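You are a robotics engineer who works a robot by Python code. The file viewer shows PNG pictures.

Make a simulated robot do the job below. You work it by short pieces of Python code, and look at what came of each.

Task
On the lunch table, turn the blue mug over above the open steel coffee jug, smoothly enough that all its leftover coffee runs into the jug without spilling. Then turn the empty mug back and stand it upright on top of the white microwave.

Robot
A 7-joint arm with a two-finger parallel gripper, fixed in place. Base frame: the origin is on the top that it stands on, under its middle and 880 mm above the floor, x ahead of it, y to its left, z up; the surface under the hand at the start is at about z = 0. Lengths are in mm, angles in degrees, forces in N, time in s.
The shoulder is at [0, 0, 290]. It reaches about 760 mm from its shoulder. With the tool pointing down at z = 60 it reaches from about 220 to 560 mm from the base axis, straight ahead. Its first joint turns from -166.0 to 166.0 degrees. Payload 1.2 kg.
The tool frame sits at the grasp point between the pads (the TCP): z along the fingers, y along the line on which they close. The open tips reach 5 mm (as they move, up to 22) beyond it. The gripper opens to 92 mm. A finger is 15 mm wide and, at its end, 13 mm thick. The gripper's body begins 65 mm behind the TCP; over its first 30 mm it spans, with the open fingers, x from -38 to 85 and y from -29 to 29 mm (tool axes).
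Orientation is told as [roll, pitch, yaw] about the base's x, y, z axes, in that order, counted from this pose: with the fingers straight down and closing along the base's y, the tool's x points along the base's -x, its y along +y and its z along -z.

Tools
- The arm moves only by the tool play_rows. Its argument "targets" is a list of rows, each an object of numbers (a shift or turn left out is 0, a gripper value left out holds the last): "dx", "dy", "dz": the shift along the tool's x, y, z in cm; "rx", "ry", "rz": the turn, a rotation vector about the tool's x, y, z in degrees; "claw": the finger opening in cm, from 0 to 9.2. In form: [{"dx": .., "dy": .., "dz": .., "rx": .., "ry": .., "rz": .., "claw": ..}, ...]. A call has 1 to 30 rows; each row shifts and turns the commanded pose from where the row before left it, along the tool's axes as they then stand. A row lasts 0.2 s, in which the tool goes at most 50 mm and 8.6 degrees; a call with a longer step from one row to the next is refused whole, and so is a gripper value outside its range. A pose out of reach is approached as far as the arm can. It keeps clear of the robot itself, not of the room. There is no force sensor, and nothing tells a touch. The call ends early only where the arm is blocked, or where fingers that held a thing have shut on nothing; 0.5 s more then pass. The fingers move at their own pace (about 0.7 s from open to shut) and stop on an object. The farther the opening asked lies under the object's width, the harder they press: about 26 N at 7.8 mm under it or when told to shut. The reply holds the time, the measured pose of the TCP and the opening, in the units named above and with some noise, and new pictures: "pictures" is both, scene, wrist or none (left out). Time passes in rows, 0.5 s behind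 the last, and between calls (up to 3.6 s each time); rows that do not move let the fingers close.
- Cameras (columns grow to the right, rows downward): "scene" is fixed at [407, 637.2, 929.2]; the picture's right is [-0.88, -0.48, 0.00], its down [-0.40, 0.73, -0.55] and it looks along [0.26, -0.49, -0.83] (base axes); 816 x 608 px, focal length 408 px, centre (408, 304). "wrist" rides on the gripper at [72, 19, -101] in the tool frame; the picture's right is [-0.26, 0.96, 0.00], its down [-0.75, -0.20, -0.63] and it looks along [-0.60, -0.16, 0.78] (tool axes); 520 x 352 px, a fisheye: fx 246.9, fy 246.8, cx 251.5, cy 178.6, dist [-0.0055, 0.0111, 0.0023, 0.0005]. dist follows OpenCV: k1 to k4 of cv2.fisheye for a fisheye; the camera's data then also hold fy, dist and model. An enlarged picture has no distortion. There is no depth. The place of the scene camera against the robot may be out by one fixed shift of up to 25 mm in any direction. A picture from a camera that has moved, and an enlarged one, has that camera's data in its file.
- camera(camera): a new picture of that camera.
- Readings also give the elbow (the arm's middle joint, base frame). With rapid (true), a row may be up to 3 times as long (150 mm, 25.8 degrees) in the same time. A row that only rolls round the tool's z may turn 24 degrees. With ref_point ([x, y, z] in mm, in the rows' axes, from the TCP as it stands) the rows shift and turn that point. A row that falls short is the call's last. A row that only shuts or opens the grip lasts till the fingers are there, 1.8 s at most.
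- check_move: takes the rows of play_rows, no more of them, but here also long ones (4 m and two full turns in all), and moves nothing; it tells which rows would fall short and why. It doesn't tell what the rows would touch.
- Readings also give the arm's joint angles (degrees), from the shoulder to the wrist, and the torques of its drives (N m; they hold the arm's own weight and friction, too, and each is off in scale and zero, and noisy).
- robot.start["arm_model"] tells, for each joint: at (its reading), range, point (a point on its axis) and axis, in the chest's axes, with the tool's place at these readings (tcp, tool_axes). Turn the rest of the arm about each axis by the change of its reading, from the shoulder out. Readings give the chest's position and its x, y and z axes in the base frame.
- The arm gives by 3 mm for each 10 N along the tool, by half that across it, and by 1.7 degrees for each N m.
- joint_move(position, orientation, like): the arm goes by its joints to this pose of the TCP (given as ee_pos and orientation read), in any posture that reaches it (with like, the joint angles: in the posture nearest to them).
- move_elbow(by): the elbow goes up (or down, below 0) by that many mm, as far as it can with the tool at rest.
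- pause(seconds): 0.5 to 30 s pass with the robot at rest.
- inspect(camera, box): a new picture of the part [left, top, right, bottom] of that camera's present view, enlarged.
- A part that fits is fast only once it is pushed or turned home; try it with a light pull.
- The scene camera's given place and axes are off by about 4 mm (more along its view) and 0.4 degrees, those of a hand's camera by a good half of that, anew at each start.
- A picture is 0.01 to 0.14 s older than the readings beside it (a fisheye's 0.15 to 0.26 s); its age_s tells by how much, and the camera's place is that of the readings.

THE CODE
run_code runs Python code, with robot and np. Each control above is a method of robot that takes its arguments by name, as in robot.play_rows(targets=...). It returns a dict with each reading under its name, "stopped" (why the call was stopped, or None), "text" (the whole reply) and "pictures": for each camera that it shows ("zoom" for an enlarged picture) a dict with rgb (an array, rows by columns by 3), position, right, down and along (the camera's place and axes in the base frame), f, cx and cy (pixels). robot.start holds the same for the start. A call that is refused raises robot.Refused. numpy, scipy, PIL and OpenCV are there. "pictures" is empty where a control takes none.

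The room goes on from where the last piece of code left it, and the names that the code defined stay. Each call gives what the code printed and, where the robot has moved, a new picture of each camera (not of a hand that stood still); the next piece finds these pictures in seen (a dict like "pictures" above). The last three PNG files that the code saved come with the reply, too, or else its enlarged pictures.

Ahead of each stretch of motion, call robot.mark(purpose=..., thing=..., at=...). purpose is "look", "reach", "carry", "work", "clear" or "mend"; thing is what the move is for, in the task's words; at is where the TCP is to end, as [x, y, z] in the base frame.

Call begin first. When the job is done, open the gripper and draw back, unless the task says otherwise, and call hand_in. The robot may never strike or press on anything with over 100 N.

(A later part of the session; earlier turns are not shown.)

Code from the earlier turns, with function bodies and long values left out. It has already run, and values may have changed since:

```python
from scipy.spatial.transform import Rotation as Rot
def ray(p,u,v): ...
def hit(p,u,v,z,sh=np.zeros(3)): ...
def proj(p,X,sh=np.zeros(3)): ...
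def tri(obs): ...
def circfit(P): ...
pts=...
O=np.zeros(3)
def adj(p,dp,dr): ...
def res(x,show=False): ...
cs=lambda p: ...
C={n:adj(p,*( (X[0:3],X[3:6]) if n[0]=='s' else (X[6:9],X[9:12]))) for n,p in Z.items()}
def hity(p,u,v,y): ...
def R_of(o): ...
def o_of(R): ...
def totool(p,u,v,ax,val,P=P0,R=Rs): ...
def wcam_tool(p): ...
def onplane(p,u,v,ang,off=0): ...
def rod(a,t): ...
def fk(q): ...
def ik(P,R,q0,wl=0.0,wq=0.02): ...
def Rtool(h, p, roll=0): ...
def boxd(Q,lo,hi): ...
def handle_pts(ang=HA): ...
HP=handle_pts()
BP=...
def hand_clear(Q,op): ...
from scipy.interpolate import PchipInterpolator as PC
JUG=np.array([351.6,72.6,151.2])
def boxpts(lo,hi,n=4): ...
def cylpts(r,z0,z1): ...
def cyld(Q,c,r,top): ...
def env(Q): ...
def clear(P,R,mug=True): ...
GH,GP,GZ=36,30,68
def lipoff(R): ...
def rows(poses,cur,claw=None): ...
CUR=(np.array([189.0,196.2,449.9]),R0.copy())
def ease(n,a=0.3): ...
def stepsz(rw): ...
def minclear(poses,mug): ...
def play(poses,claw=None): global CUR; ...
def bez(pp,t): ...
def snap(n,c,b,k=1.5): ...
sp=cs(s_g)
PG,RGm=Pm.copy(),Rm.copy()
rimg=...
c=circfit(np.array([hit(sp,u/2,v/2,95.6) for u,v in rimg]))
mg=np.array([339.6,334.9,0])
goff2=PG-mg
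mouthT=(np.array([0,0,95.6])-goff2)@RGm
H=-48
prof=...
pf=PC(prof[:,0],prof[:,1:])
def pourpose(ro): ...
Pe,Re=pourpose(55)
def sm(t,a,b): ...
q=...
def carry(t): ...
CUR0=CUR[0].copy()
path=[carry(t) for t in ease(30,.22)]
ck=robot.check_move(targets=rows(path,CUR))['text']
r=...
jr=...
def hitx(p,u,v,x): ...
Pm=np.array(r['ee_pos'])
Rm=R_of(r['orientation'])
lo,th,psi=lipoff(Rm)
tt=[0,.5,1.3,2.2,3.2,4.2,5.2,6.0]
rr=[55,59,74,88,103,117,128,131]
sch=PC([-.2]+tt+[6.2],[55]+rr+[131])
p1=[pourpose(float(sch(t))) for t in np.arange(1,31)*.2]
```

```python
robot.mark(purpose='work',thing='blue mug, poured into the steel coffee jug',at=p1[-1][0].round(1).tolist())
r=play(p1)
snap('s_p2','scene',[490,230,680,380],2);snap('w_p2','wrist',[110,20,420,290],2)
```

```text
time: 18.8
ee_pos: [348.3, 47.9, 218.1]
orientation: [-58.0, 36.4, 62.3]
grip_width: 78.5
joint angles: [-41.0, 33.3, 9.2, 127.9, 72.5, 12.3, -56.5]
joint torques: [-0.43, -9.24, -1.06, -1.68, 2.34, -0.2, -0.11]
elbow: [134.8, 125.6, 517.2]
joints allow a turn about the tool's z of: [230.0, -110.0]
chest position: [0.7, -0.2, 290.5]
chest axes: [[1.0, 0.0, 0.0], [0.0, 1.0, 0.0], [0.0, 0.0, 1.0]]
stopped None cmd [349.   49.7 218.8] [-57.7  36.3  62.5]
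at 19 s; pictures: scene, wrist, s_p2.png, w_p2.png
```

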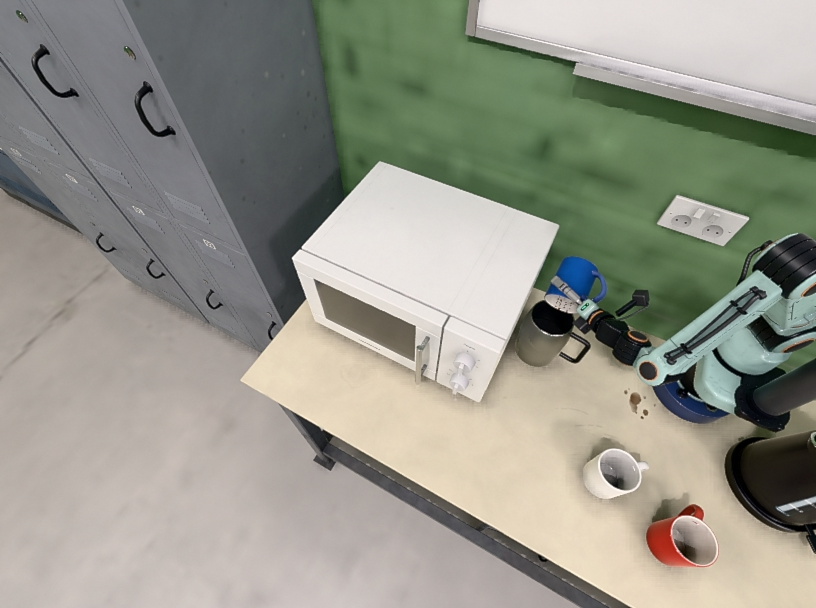

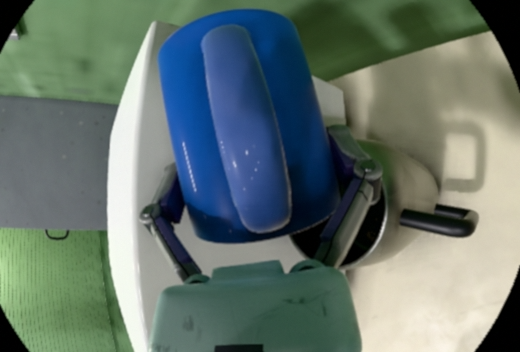

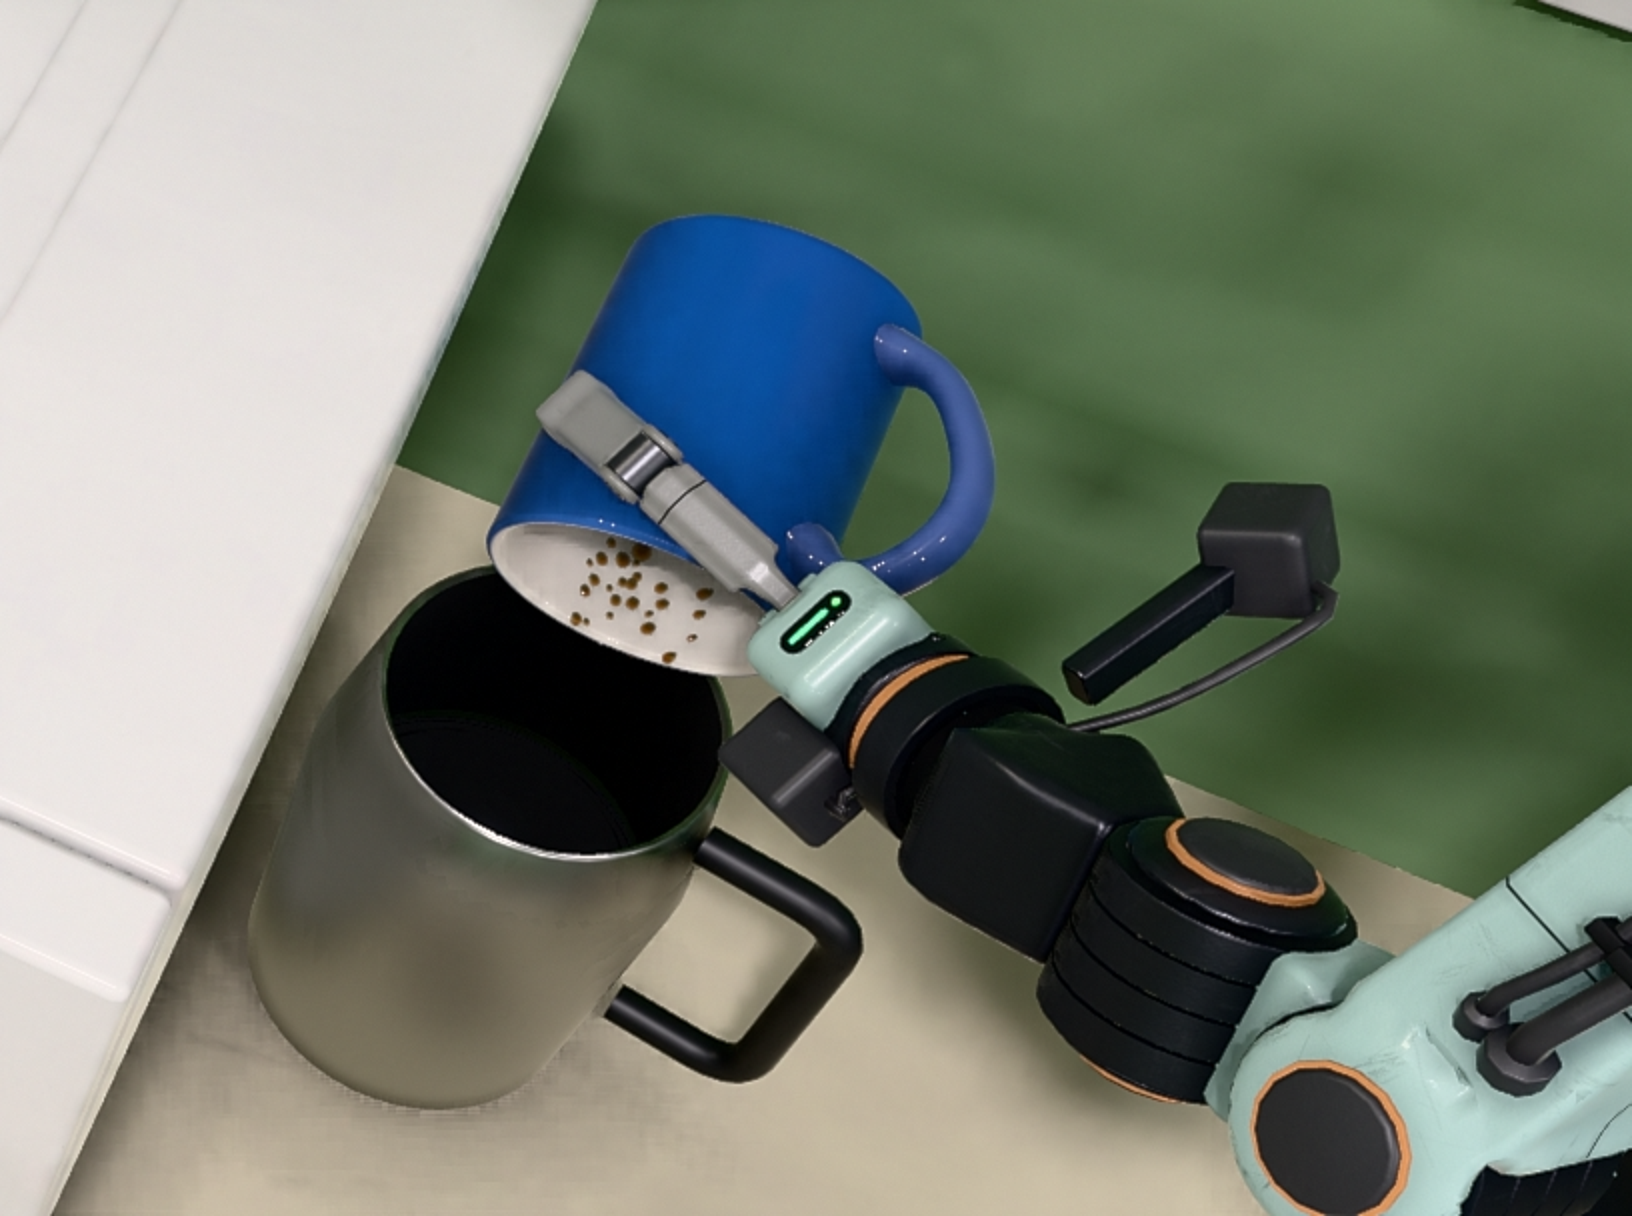

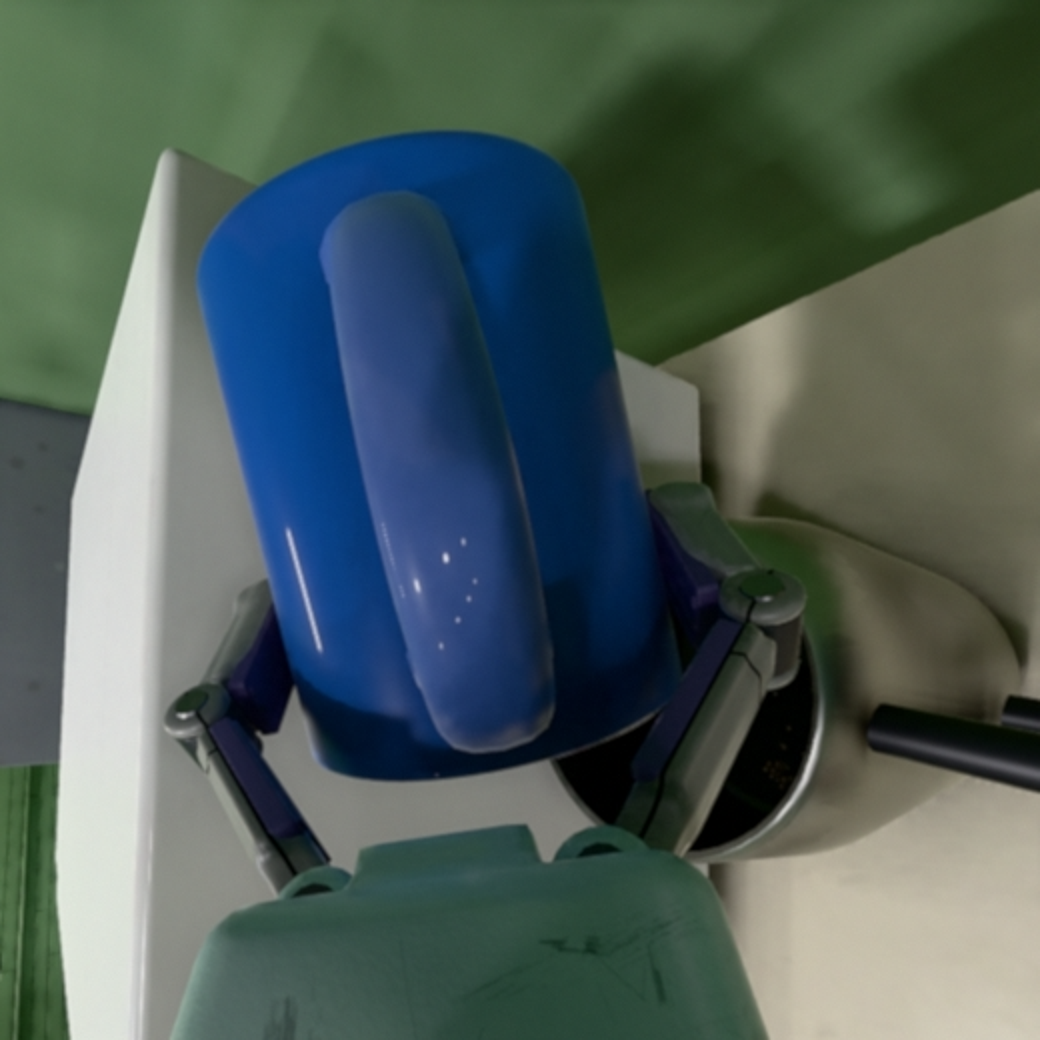

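```python
p2=[pourpose(131+46*t) for t in ease(15,.3)]
print([round(lipoff(R)[1]) for P,R in p2]);print(stepsz(rows(p2,CUR)),minclear(p2,True))
p2+= [p2[-1]]*4
ck=robot.check_move(targets=rows(p2,CUR))['text'];print(ck)
if ck.startswith('every'):
    robot.mark(purpose='work',thing='blue mug, turned over above the steel coffee jug',at=p2[-1][0].round(1).tolist())
    r=play(p2);print(lipoff(R_of(r['orientation'])))
    snap('s_p3','scene',[490,230,680,380],2);snap('w_p3','wrist',[60,10,420,330],2)
```

```text
[107, 108, 111, 115, 120, 125, 130, 135, 141, 146, 152, 158, 162, 163, 164]
(np.float64(3.3), np.float64(6.4)) {'mw': (20, 'fing', 3), 'jug': (20, 'fing', 0), 'jh': (37, 'body', 14), 'white': (63, 'wrist', 13)}
every row is in reach
time: 23.2
ee_pos: [344.7, 79.9, 223.0]
orientation: [-168.2, 75.5, -36.0]
grip_width: 78.5
joint angles: [-76.6, 71.1, -27.4, 116.6, 77.4, 23.4, -87.6]
joint torques: [0.05, -9.94, -3.98, 0.57, 2.32, -0.01, 0.03]
elbow: [77.6, 270.7, 360.7]
joints allow a turn about the tool's z of: [260.0, 0.0]
chest position: [0.7, -0.2, 290.5]
chest axes: [[1.0, 0.0, 0.0], [0.0, 1.0, 0.0], [0.0, 0.0, 1.0]]
stopped None cmd [344.4  79.5 223.5] [-168.1   75.7  -35.8]
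(array([ 15.82982319, -24.00919324, -34.23296629]), np.float64(163.71804338172677), np.float64(121.90828982458845))
at 23 s; pictures: scene, wrist, s_p3.png, w_p3.png
```

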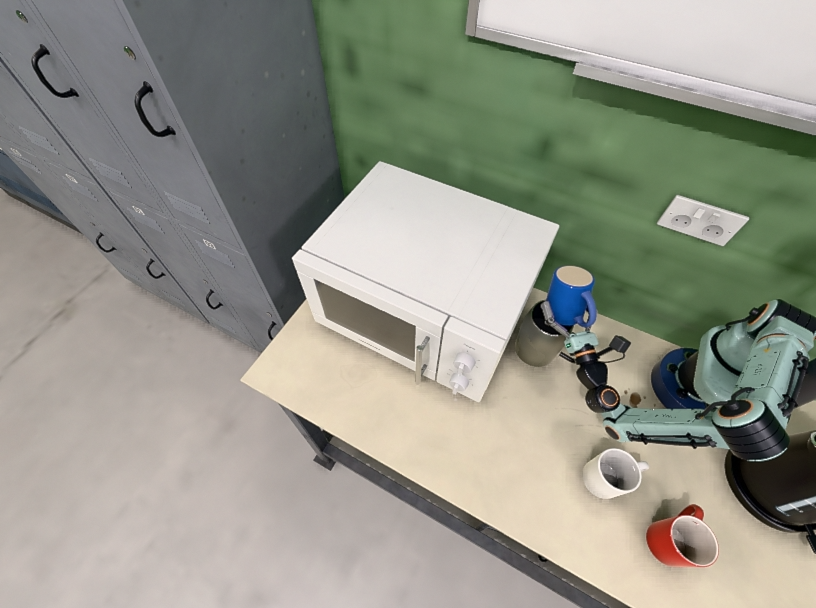

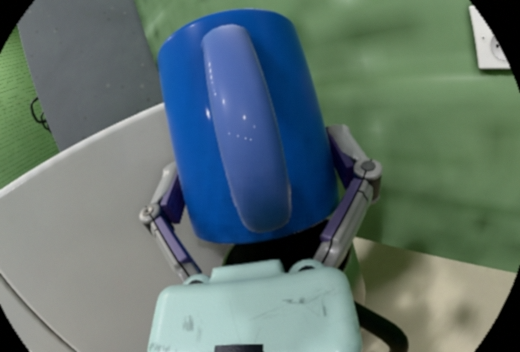

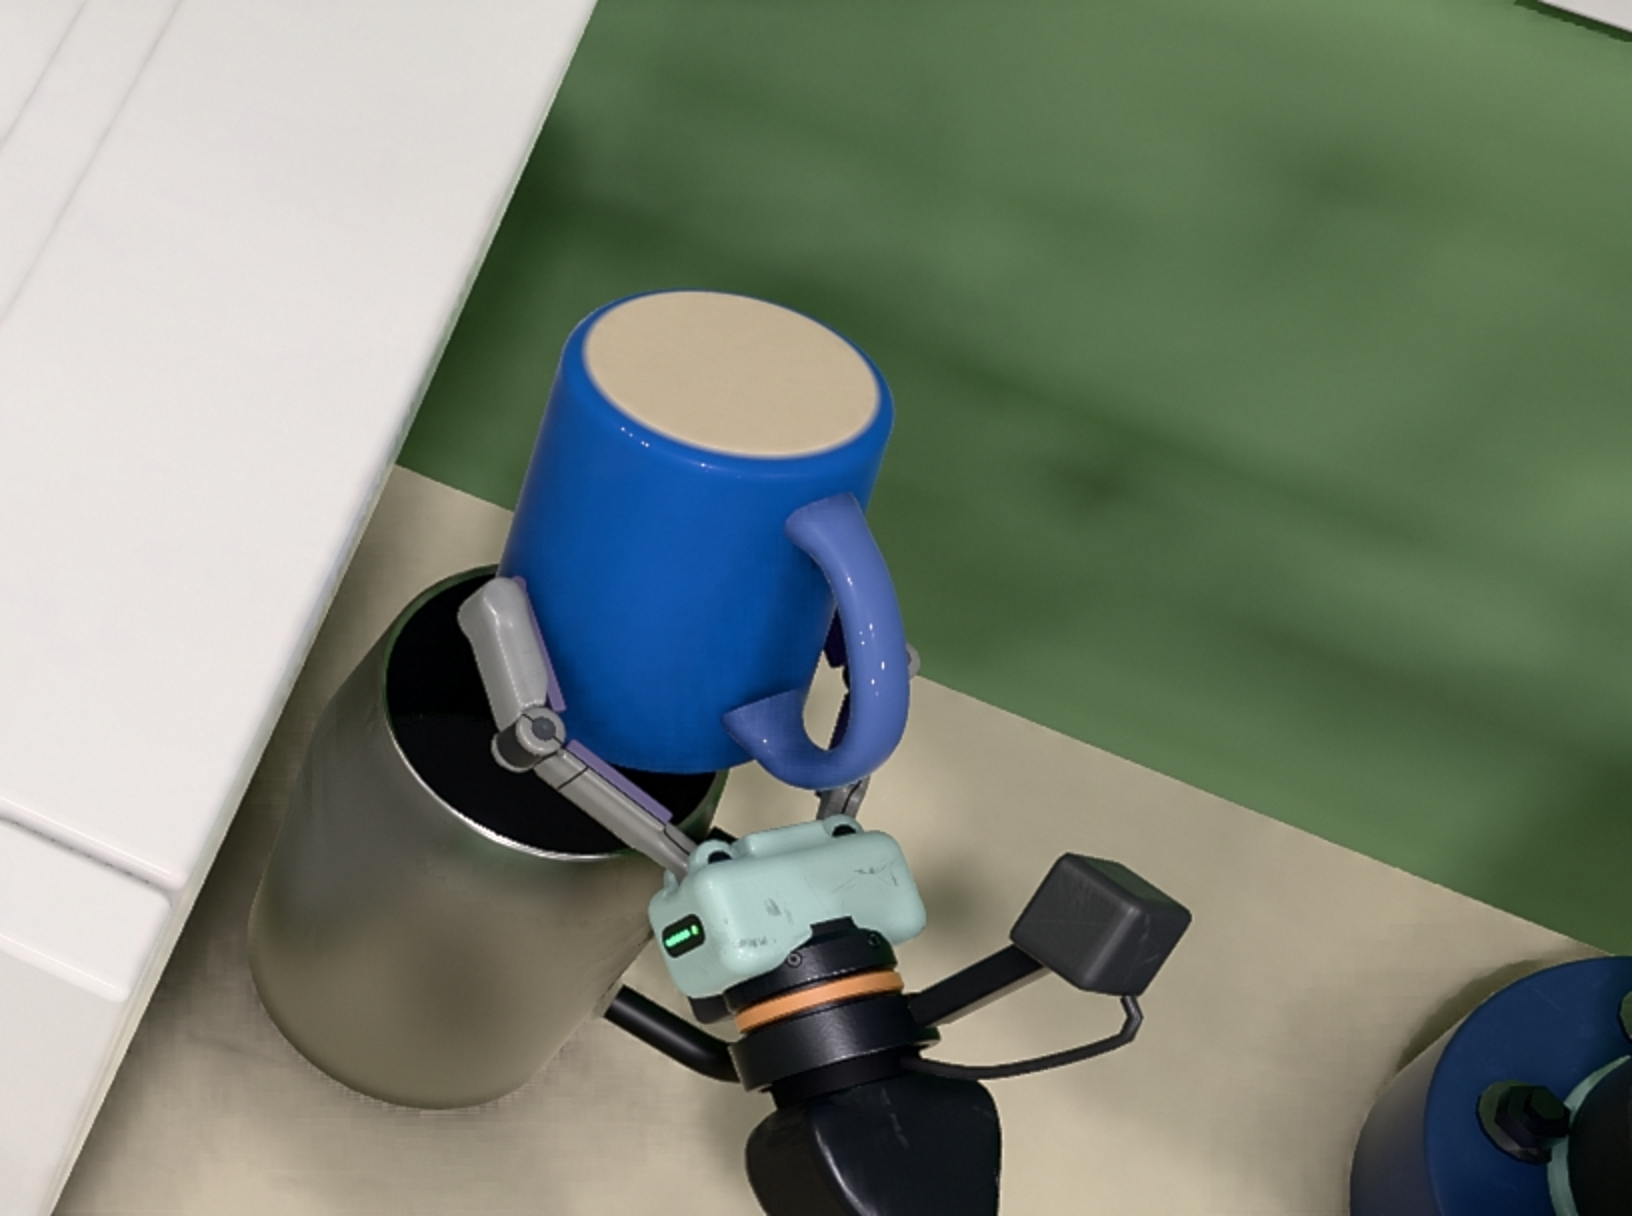

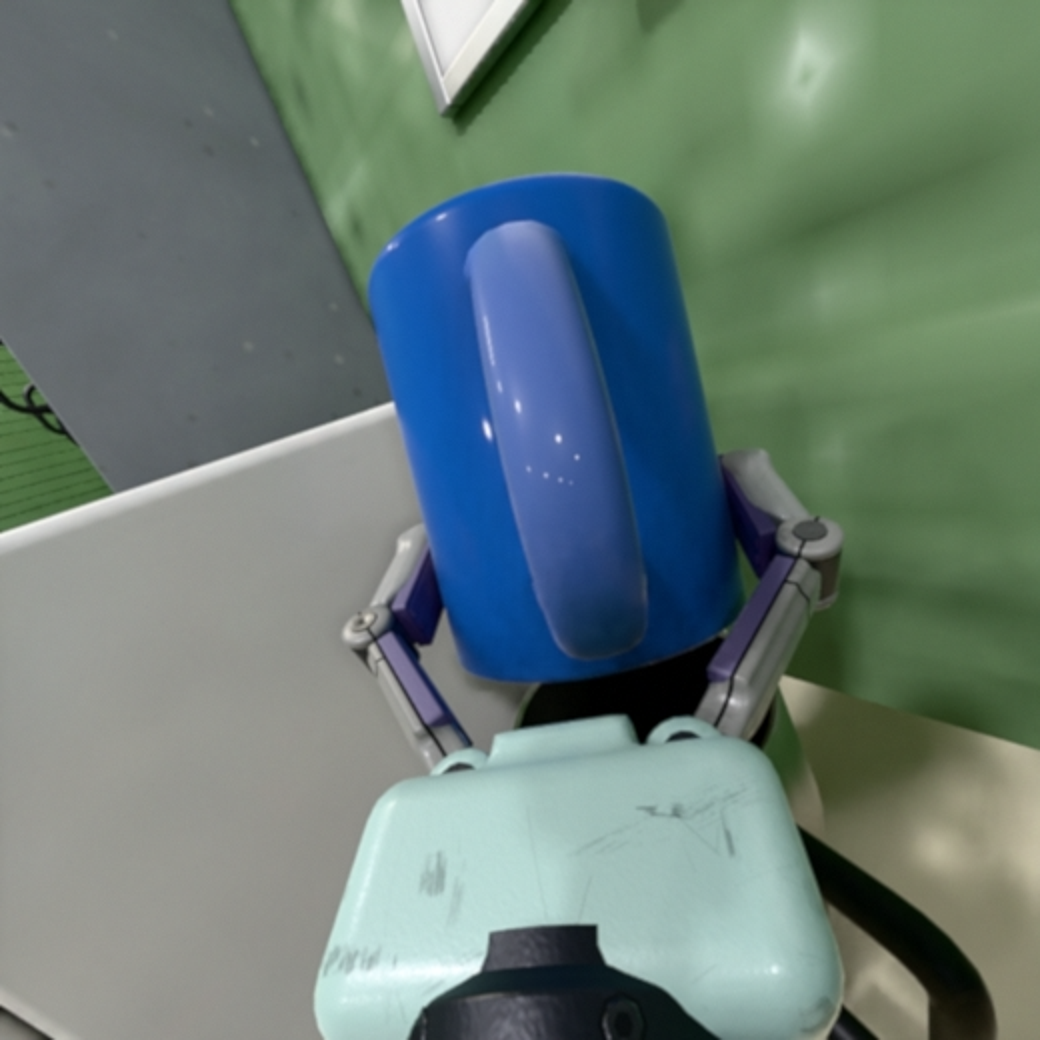

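```python
print('cam',w_p3['position'],[hitx(w_p3,u/2,v/2,421).round(1) for u,v in [(0,550),(200,480),(390,420)]],[hitx(w_p3,u/2,v/2,872).round(1) for u,v in [(0,531),(115,492)]],[hity(w_p3,u/2,v/2,-76).round(1) for u,v in [(250,446),(390,402)]])
print('corner',tri([(w_p2,85,75,O),(C['s_mw'],677,170,O)]),tri([(w_p2,36,248.5,O),(C['s_mw'],273,26,O)]))
def back(ro):
    P,R=pourpose(ro);q_=pf(ro)[0]
    u=np.clip((150-ro)/95,0,1)
    R=Rtool(H+14*u**2,q_,-ro);lo,th,psi=lipoff(R);l=pf(ro)[1]
    xy=(JUG+[-l*np.cos(np.radians(psi))-2,-l*np.sin(np.radians(psi)),0]-lo)[:2]
    w=(177-ro)/122
    return np.r_[xy+np.array([10,22])*u**2,pourpose(177)[0][2]+100*w**2],R
p3=[back(177-122*t) for t in ease(22,.22)]
print([(P.round().tolist(),round(lipoff(R)[1])) for P,R in p3]);print(stepsz(rows(p3,CUR)),minclear(p3,True))
ck=robot.check_move(targets=rows(p3,CUR))['text'];print(ck)
if ck.startswith('every') and stepsz(rows(p3,CUR))[1]>8.5:
    # even out the turn per row
    g=np.linspace(177,55,200);Rs_=[back(x)[1] for x in g];a=np.r_[0,np.cumsum([Rot.from_matrix(A.T@B).magnitude() for A,B in zip(Rs_[:-1],Rs_[1:])])]
    p3=[back(np.interp(t,a/a[-1],g)) for t in ease(22,.22)];print(stepsz(rows(p3,CUR)),minclear(p3,True))
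    ck=robot.check_move(targets=rows(p3,CUR))['text'];print(ck)
mc=minclear(p3,True)
if ck.startswith('every') and min(v[0] for v in mc.values())>=15:
    robot.mark(purpose='work',thing='empty blue mug, turned back',at=p3[-1][0].round(1).tolist())
    r=play(p3)
    snap('s_p4','scene',[490,210,690,380],2)
```

```text
cam [251.2 150.9 264.5] [array([421. , 183.5, 264.1]), array([421. , 141.7, 264.3]), array([421. ,  82.9, 262.5])] [array([872. , 262. , 277.4]), array([872. , 181.2, 278.2])] [array([1802.9,  -76. ,  302.1]), array([795.3, -76. , 275.7])]
corner (array([419.18737064, -76.75993938, 265.37501277]), [np.float64(0.8660821913554066), np.float64(0.8660821913553566)]) (array([872.89663334, -77.65919924, 266.37677888]), [np.float64(0.19084767399213767), np.float64(0.19084767399221084)])
[([344.0, 79.0, 224.0], 163), ([345.0, 79.0, 224.0], 161), ([347.0, 77.0, 224.0], 155), ([349.0, 74.0, 224.0], 147), ([350.0, 70.0, 226.0], 138), ([351.0, 65.0, 228.0], 130), ([351.0, 60.0, 231.0], 121), ([350.0, 55.0, 234.0], 114), ([349.0, 50.0, 238.0], 106), ([348.0, 45.0, 243.0], 99), ([346.0, 41.0, 249.0], 93), ([344.0, 39.0, 255.0], 87), ([343.0, 38.0, 262.0], 82), ([341.0, 37.0, 269.0], 76), ([340.0, 37.0, 277.0], 71), ([338.0, 37.0, 286.0], 66), ([337.0, 37.0, 296.0], 60), ([337.0, 38.0, 306.0], 55), ([338.0, 40.0, 315.0], 51), ([339.0, 40.0, 321.0], 48), ([339.0, 41.0, 323.0], 47), ([339.0, 41.0, 324.0], 46)]
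(np.float64(10.1), np.float64(9.6)) {'mw': (20, 'fing', 5), 'jug': (30, 'mug', 4), 'jh': (38, 'body', 0), 'white': (63, 'wrist', 0)}
every row is in reach
(np.float64(11.9), np.float64(7.7)) {'mw': (20, 'fing', 6), 'jug': (30, 'mug', 4), 'jh': (38, 'body', 0), 'white': (63, 'wrist', 0)}
every row is in reach
time: 28.2
ee_pos: [339.1, 41.7, 323.8]
orientation: [-52.9, -29.2, 35.8]
grip_width: 78.5
joint angles: [-67.1, 3.2, -23.1, 132.4, 58.1, 14.9, -8.7]
joint torques: [0.04, -4.89, -0.04, -3.18, 1.45, -0.73, -0.1]
elbow: [26.5, 37.4, 577.4]
joints allow a turn about the tool's z of: [180.0, -160.0]
chest position: [0.7, -0.2, 290.5]
chest axes: [[1.0, 0.0, 0.0], [0.0, 1.0, 0.0], [0.0, 0.0, 1.0]]
stopped None cmd [339.3  40.9 323.5] [-52.7 -29.1  35.6]
at 28 s; pictures: scene, wrist, s_p4.png
```

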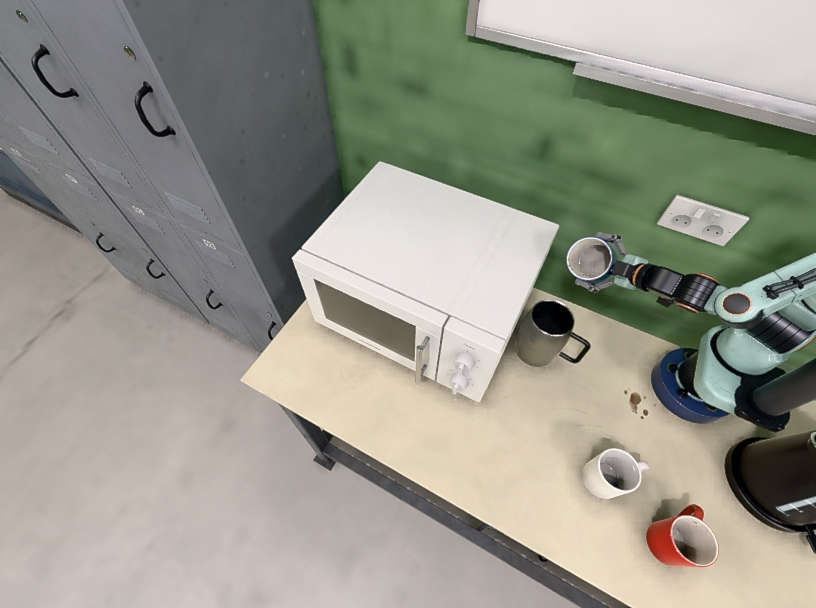

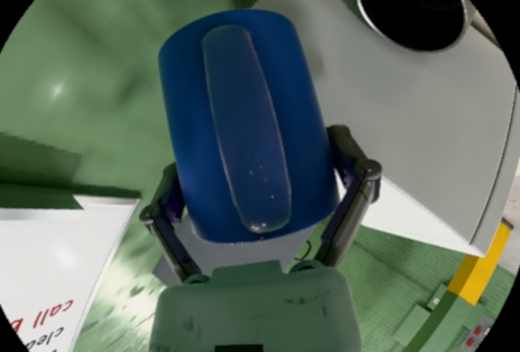

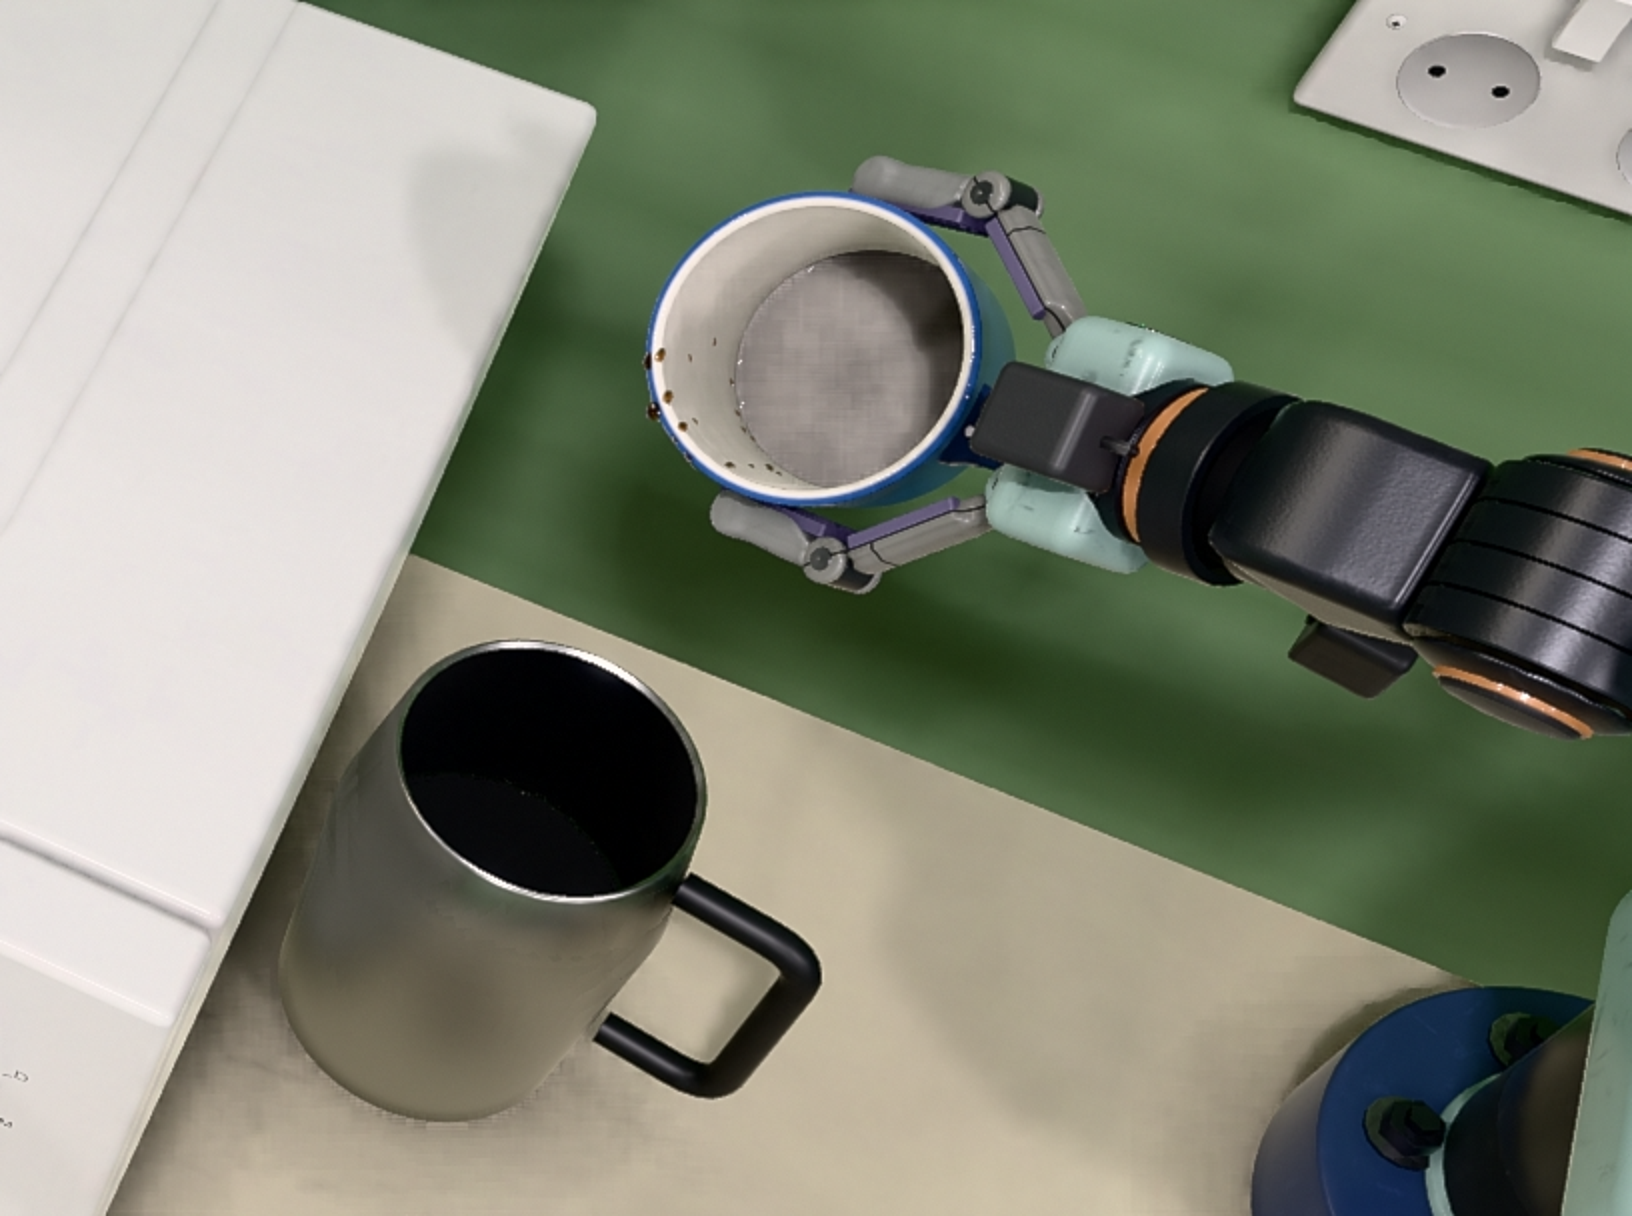

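```python
HP_=-20;Pd=np.array([530,95,335.5]);C0=CUR[0].copy()
def place(t):
    P=bez([C0,C0+[25,10,70],Pd+[-20,-5,65],Pd+[0,0,30],Pd],t)
    return P,Rtool(-34+(HP_+34)*sm(t,0,.8),32-2*sm(t,0,.6),-55*(1-sm(t,0,.7)))
p4=[place(t) for t in ease(21,.3)]
print([(P.round().tolist(),round(lipoff(R)[1]),clear(P,R)['mw']) for P,R in p4]);print(stepsz(rows(p4,CUR)))
ck=robot.check_move(targets=rows(p4,CUR))['text'];print(ck)
if ck.startswith('every') and minclear(p4[:14],True)['mw'][0]>=15:
    robot.mark(purpose='carry',thing='empty blue mug, onto the white microwave',at=Pd.tolist())
    r=play(p4)
    snap('s_p5','scene',[420,180,620,330],2);snap('w_p5','wrist',[110,0,420,200],2)
```

```text
[([339.0, 41.0, 324.0], 46, (58, 'mug')), ([340.0, 41.0, 327.0], 46, (58, 'mug')), ([344.0, 42.0, 333.0], 46, (57, 'mug')), ([350.0, 45.0, 342.0], 45, (54, 'mug')), ([362.0, 48.0, 354.0], 42, (46, 'mug')), ([379.0, 54.0, 364.0], 38, (37, 'mug')), ([399.0, 59.0, 373.0], 32, (31, 'mug')), ([420.0, 65.0, 378.0], 25, (33, 'mug')), ([441.0, 71.0, 381.0], 19, (37, 'mug')), ([460.0, 76.0, 382.0], 12, (40, 'mug')), ([478.0, 81.0, 380.0], 7, (41, 'mug')), ([493.0, 85.0, 377.0], 2, (40, 'mug')), ([506.0, 89.0, 372.0], 0, (36, 'mug')), ([516.0, 91.0, 366.0], 0, (30, 'mug')), ([523.0, 93.0, 359.0], 0, (23, 'mug')), ([527.0, 94.0, 351.0], 0, (15, 'mug')), ([529.0, 95.0, 344.0], 0, (8, 'mug')), ([530.0, 95.0, 340.0], 0, (4, 'mug')), ([530.0, 95.0, 337.0], 0, (1, 'mug')), ([530.0, 95.0, 336.0], 0, (0, 'mug')), ([530.0, 95.0, 336.0], 0, (0, 'mug'))]
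(np.float64(22.3), np.float64(7.2))
every row is in reach
time: 32.5
ee_pos: [528.8, 96.8, 339.5]
orientation: [-0.2, -60.0, -19.9]
grip_width: 78.5
joint angles: [-45.5, 29.1, -27.2, 92.5, 27.4, 13.1, 28.4]
joint torques: [-0.06, -6.3, -0.62, -1.23, 0.08, 0.14, 0.15]
elbow: [128.5, 108.1, 529.0]
joints allow a turn about the tool's z of: [150.0, -260.0]
chest position: [0.7, -0.2, 290.5]
chest axes: [[1.0, 0.0, 0.0001], [0.0, 1.0, 0.0], [-0.0001, 0.0, 1.0]]
stopped None cmd [530.   95.  335.5] [  0. -60. -20.]
at 33 s; pictures: scene, wrist, s_p5.png, w_p5.png
```

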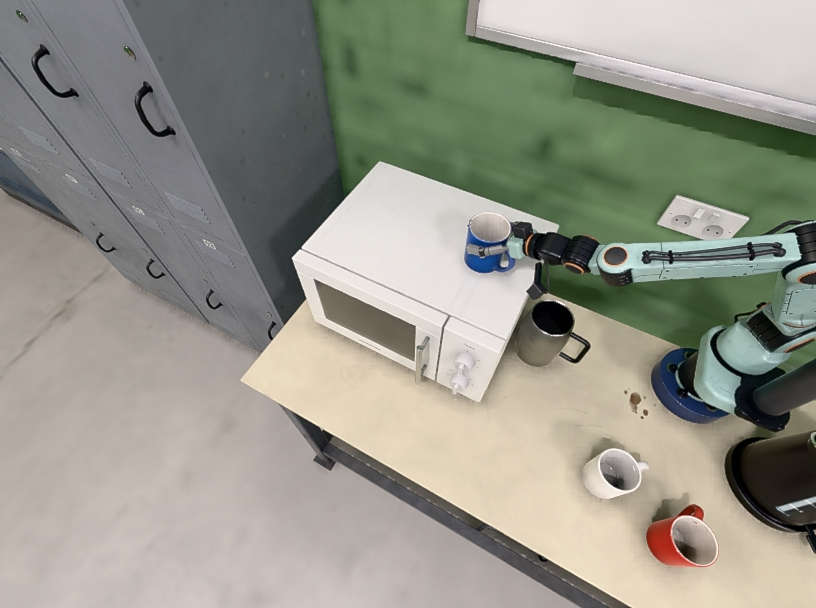

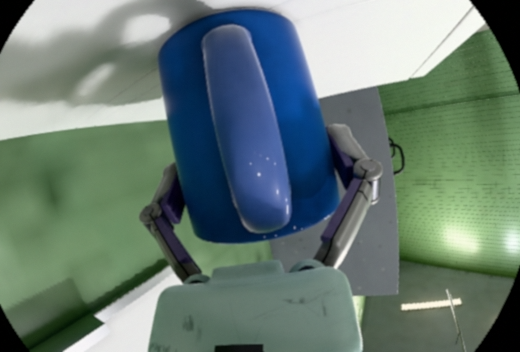

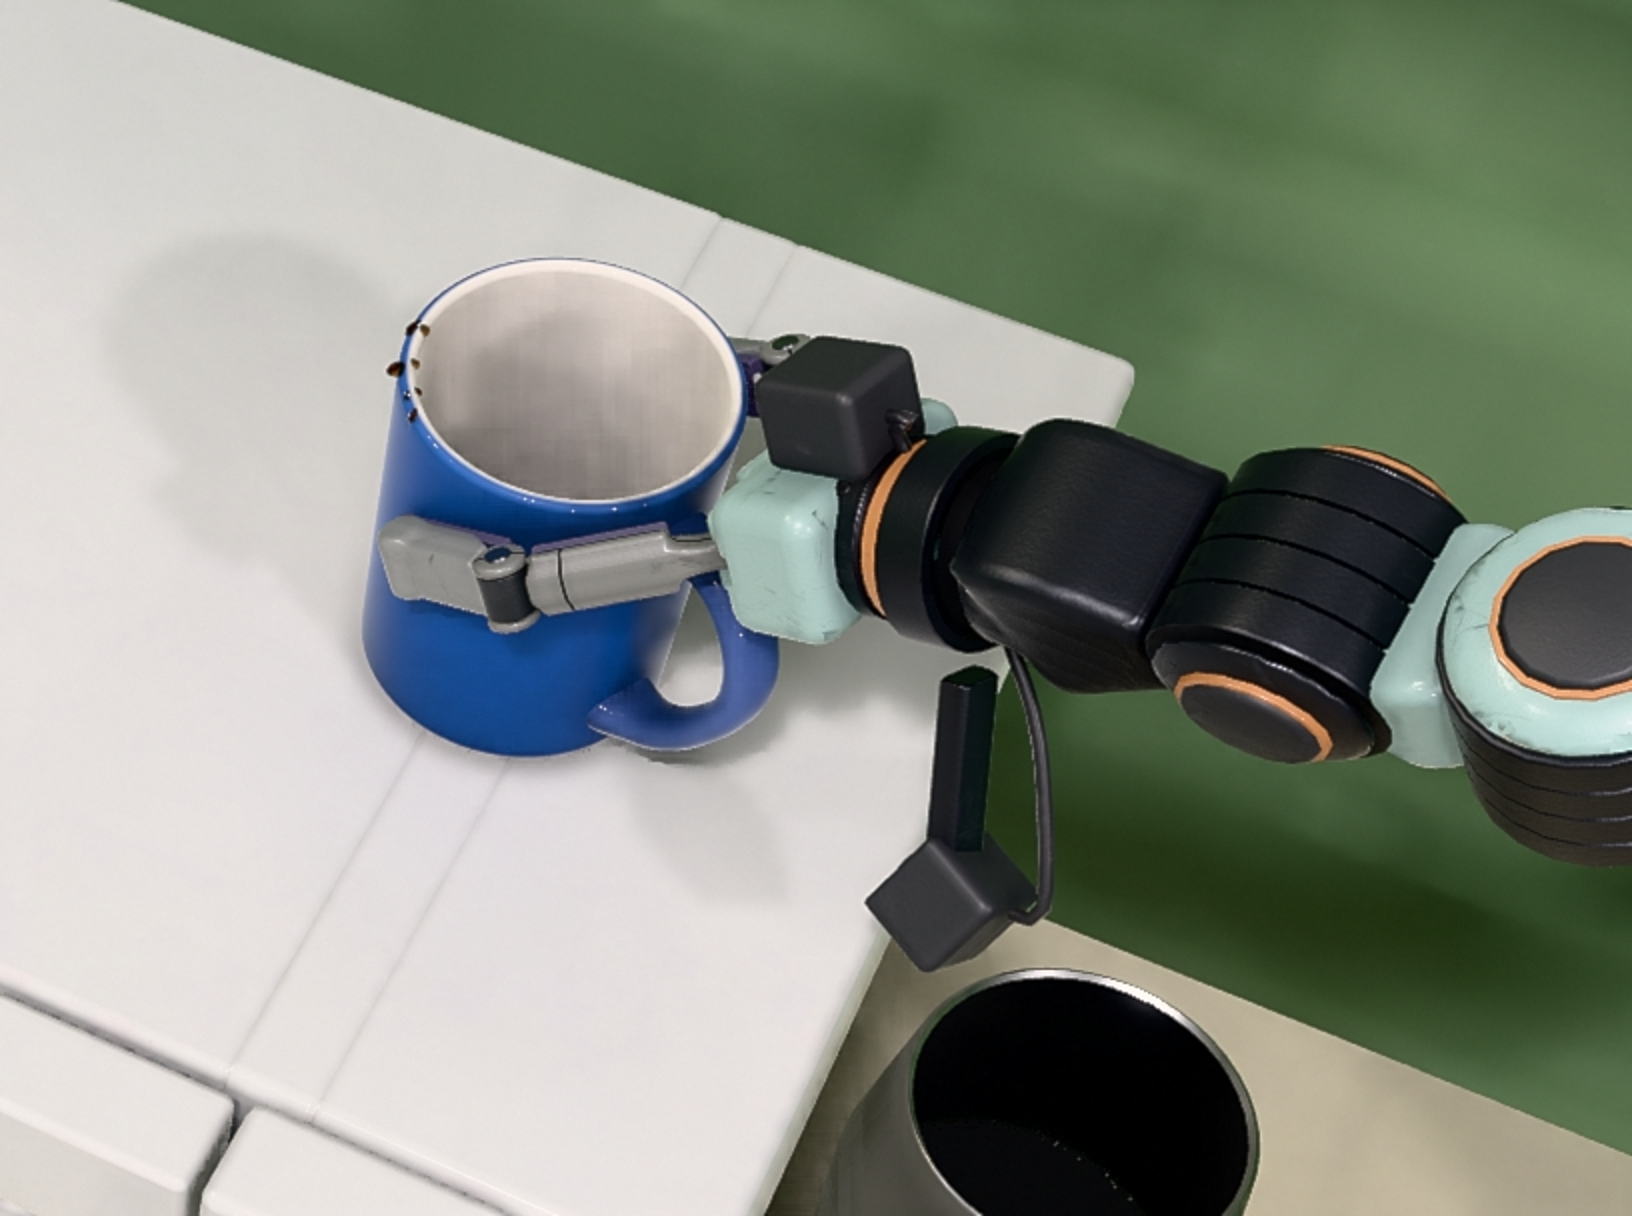

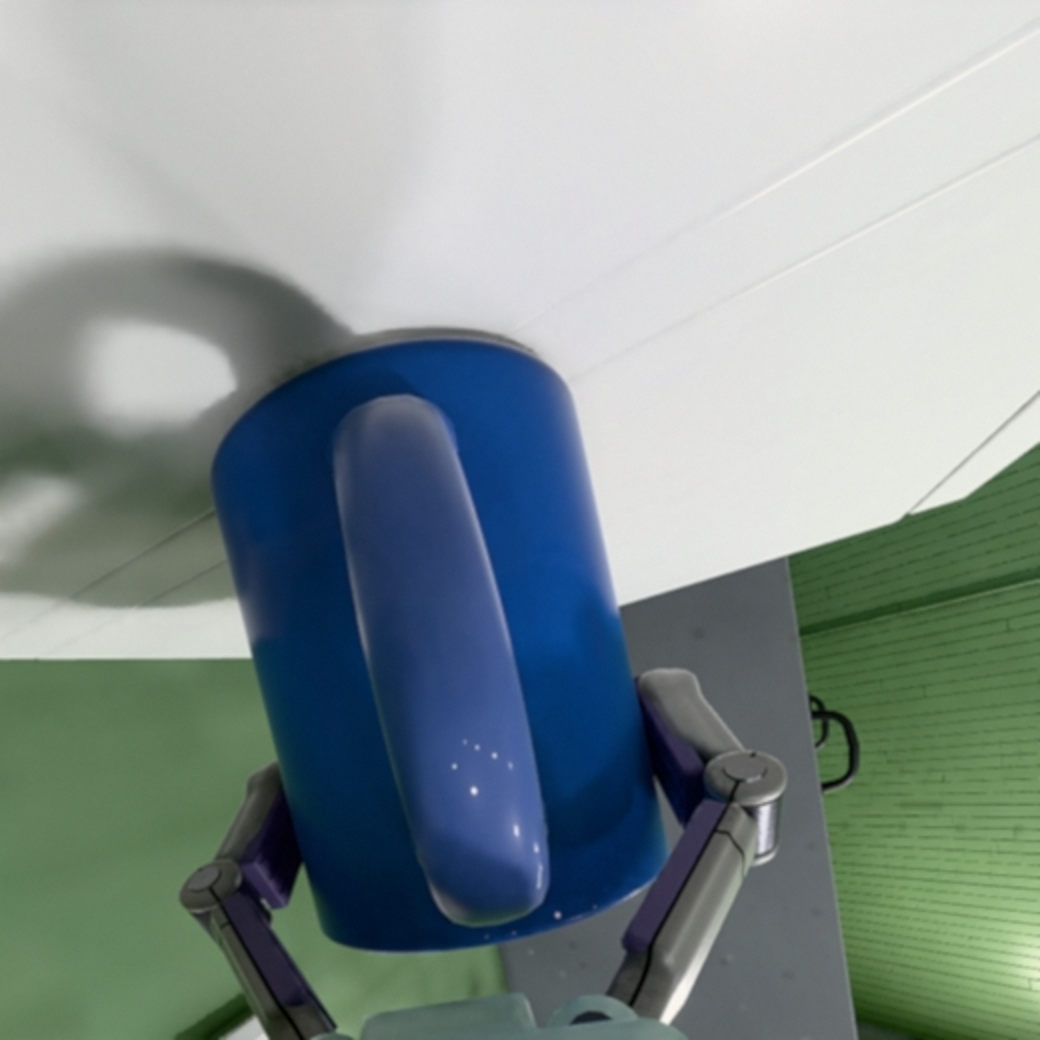

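```python
Rr=CUR[1];Pa=CUR[0]+[-1,1.2,3];Pb=Pa-Rr[:,2]*115+[0,0,50]
p5=[(Pa,Rr)]*3+[(bez([Pa,Pa-Rr[:,2]*55+[0,0,15],Pb],t),Rr) for t in ease(8,.4)]
rw=rows(p5,CUR,9.2);ck=robot.check_move(targets=rw)['text'];print(ck,stepsz(rw),Pb)
if ck.startswith('every'):
    robot.mark(purpose='clear',thing='blue mug',at=Pb.round(1).tolist())
    r=play(p5,9.2)
    snap('s_e1','scene',[420,180,620,380],1.5);snap('s_e2','scene',[440,250,816,608],1.5);snap('w_e','wrist',[110,0,420,200],1.5)
```

```text
every row is in reach (np.float64(31.4), np.float64(0.0)) [435.41326664 130.26278526 446.        ]
time: 35.1
ee_pos: [435.5, 129.6, 444.8]
orientation: [-0.2, -60.0, -19.9]
grip_width: 92.1
joint angles: [-62.6, 11.9, -25.7, 92.6, 49.5, 26.2, 15.5]
joint torques: [-0.32, -7.29, -0.43, -3.91, 0.46, -0.54, 0.02]
elbow: [54.7, 69.7, 569.9]
joints allow a turn about the tool's z of: [160.0, -190.0]
chest position: [0.7, -0.2, 290.5]
chest axes: [[1.0, 0.0, 0.0], [0.0, 1.0, 0.0], [0.0, 0.0, 1.0]]
stopped None cmd [435.4 130.3 446. ] [  0. -60. -20.]
at 35 s; pictures: scene, wrist, s_e1.png, s_e2.png, w_e.png
```

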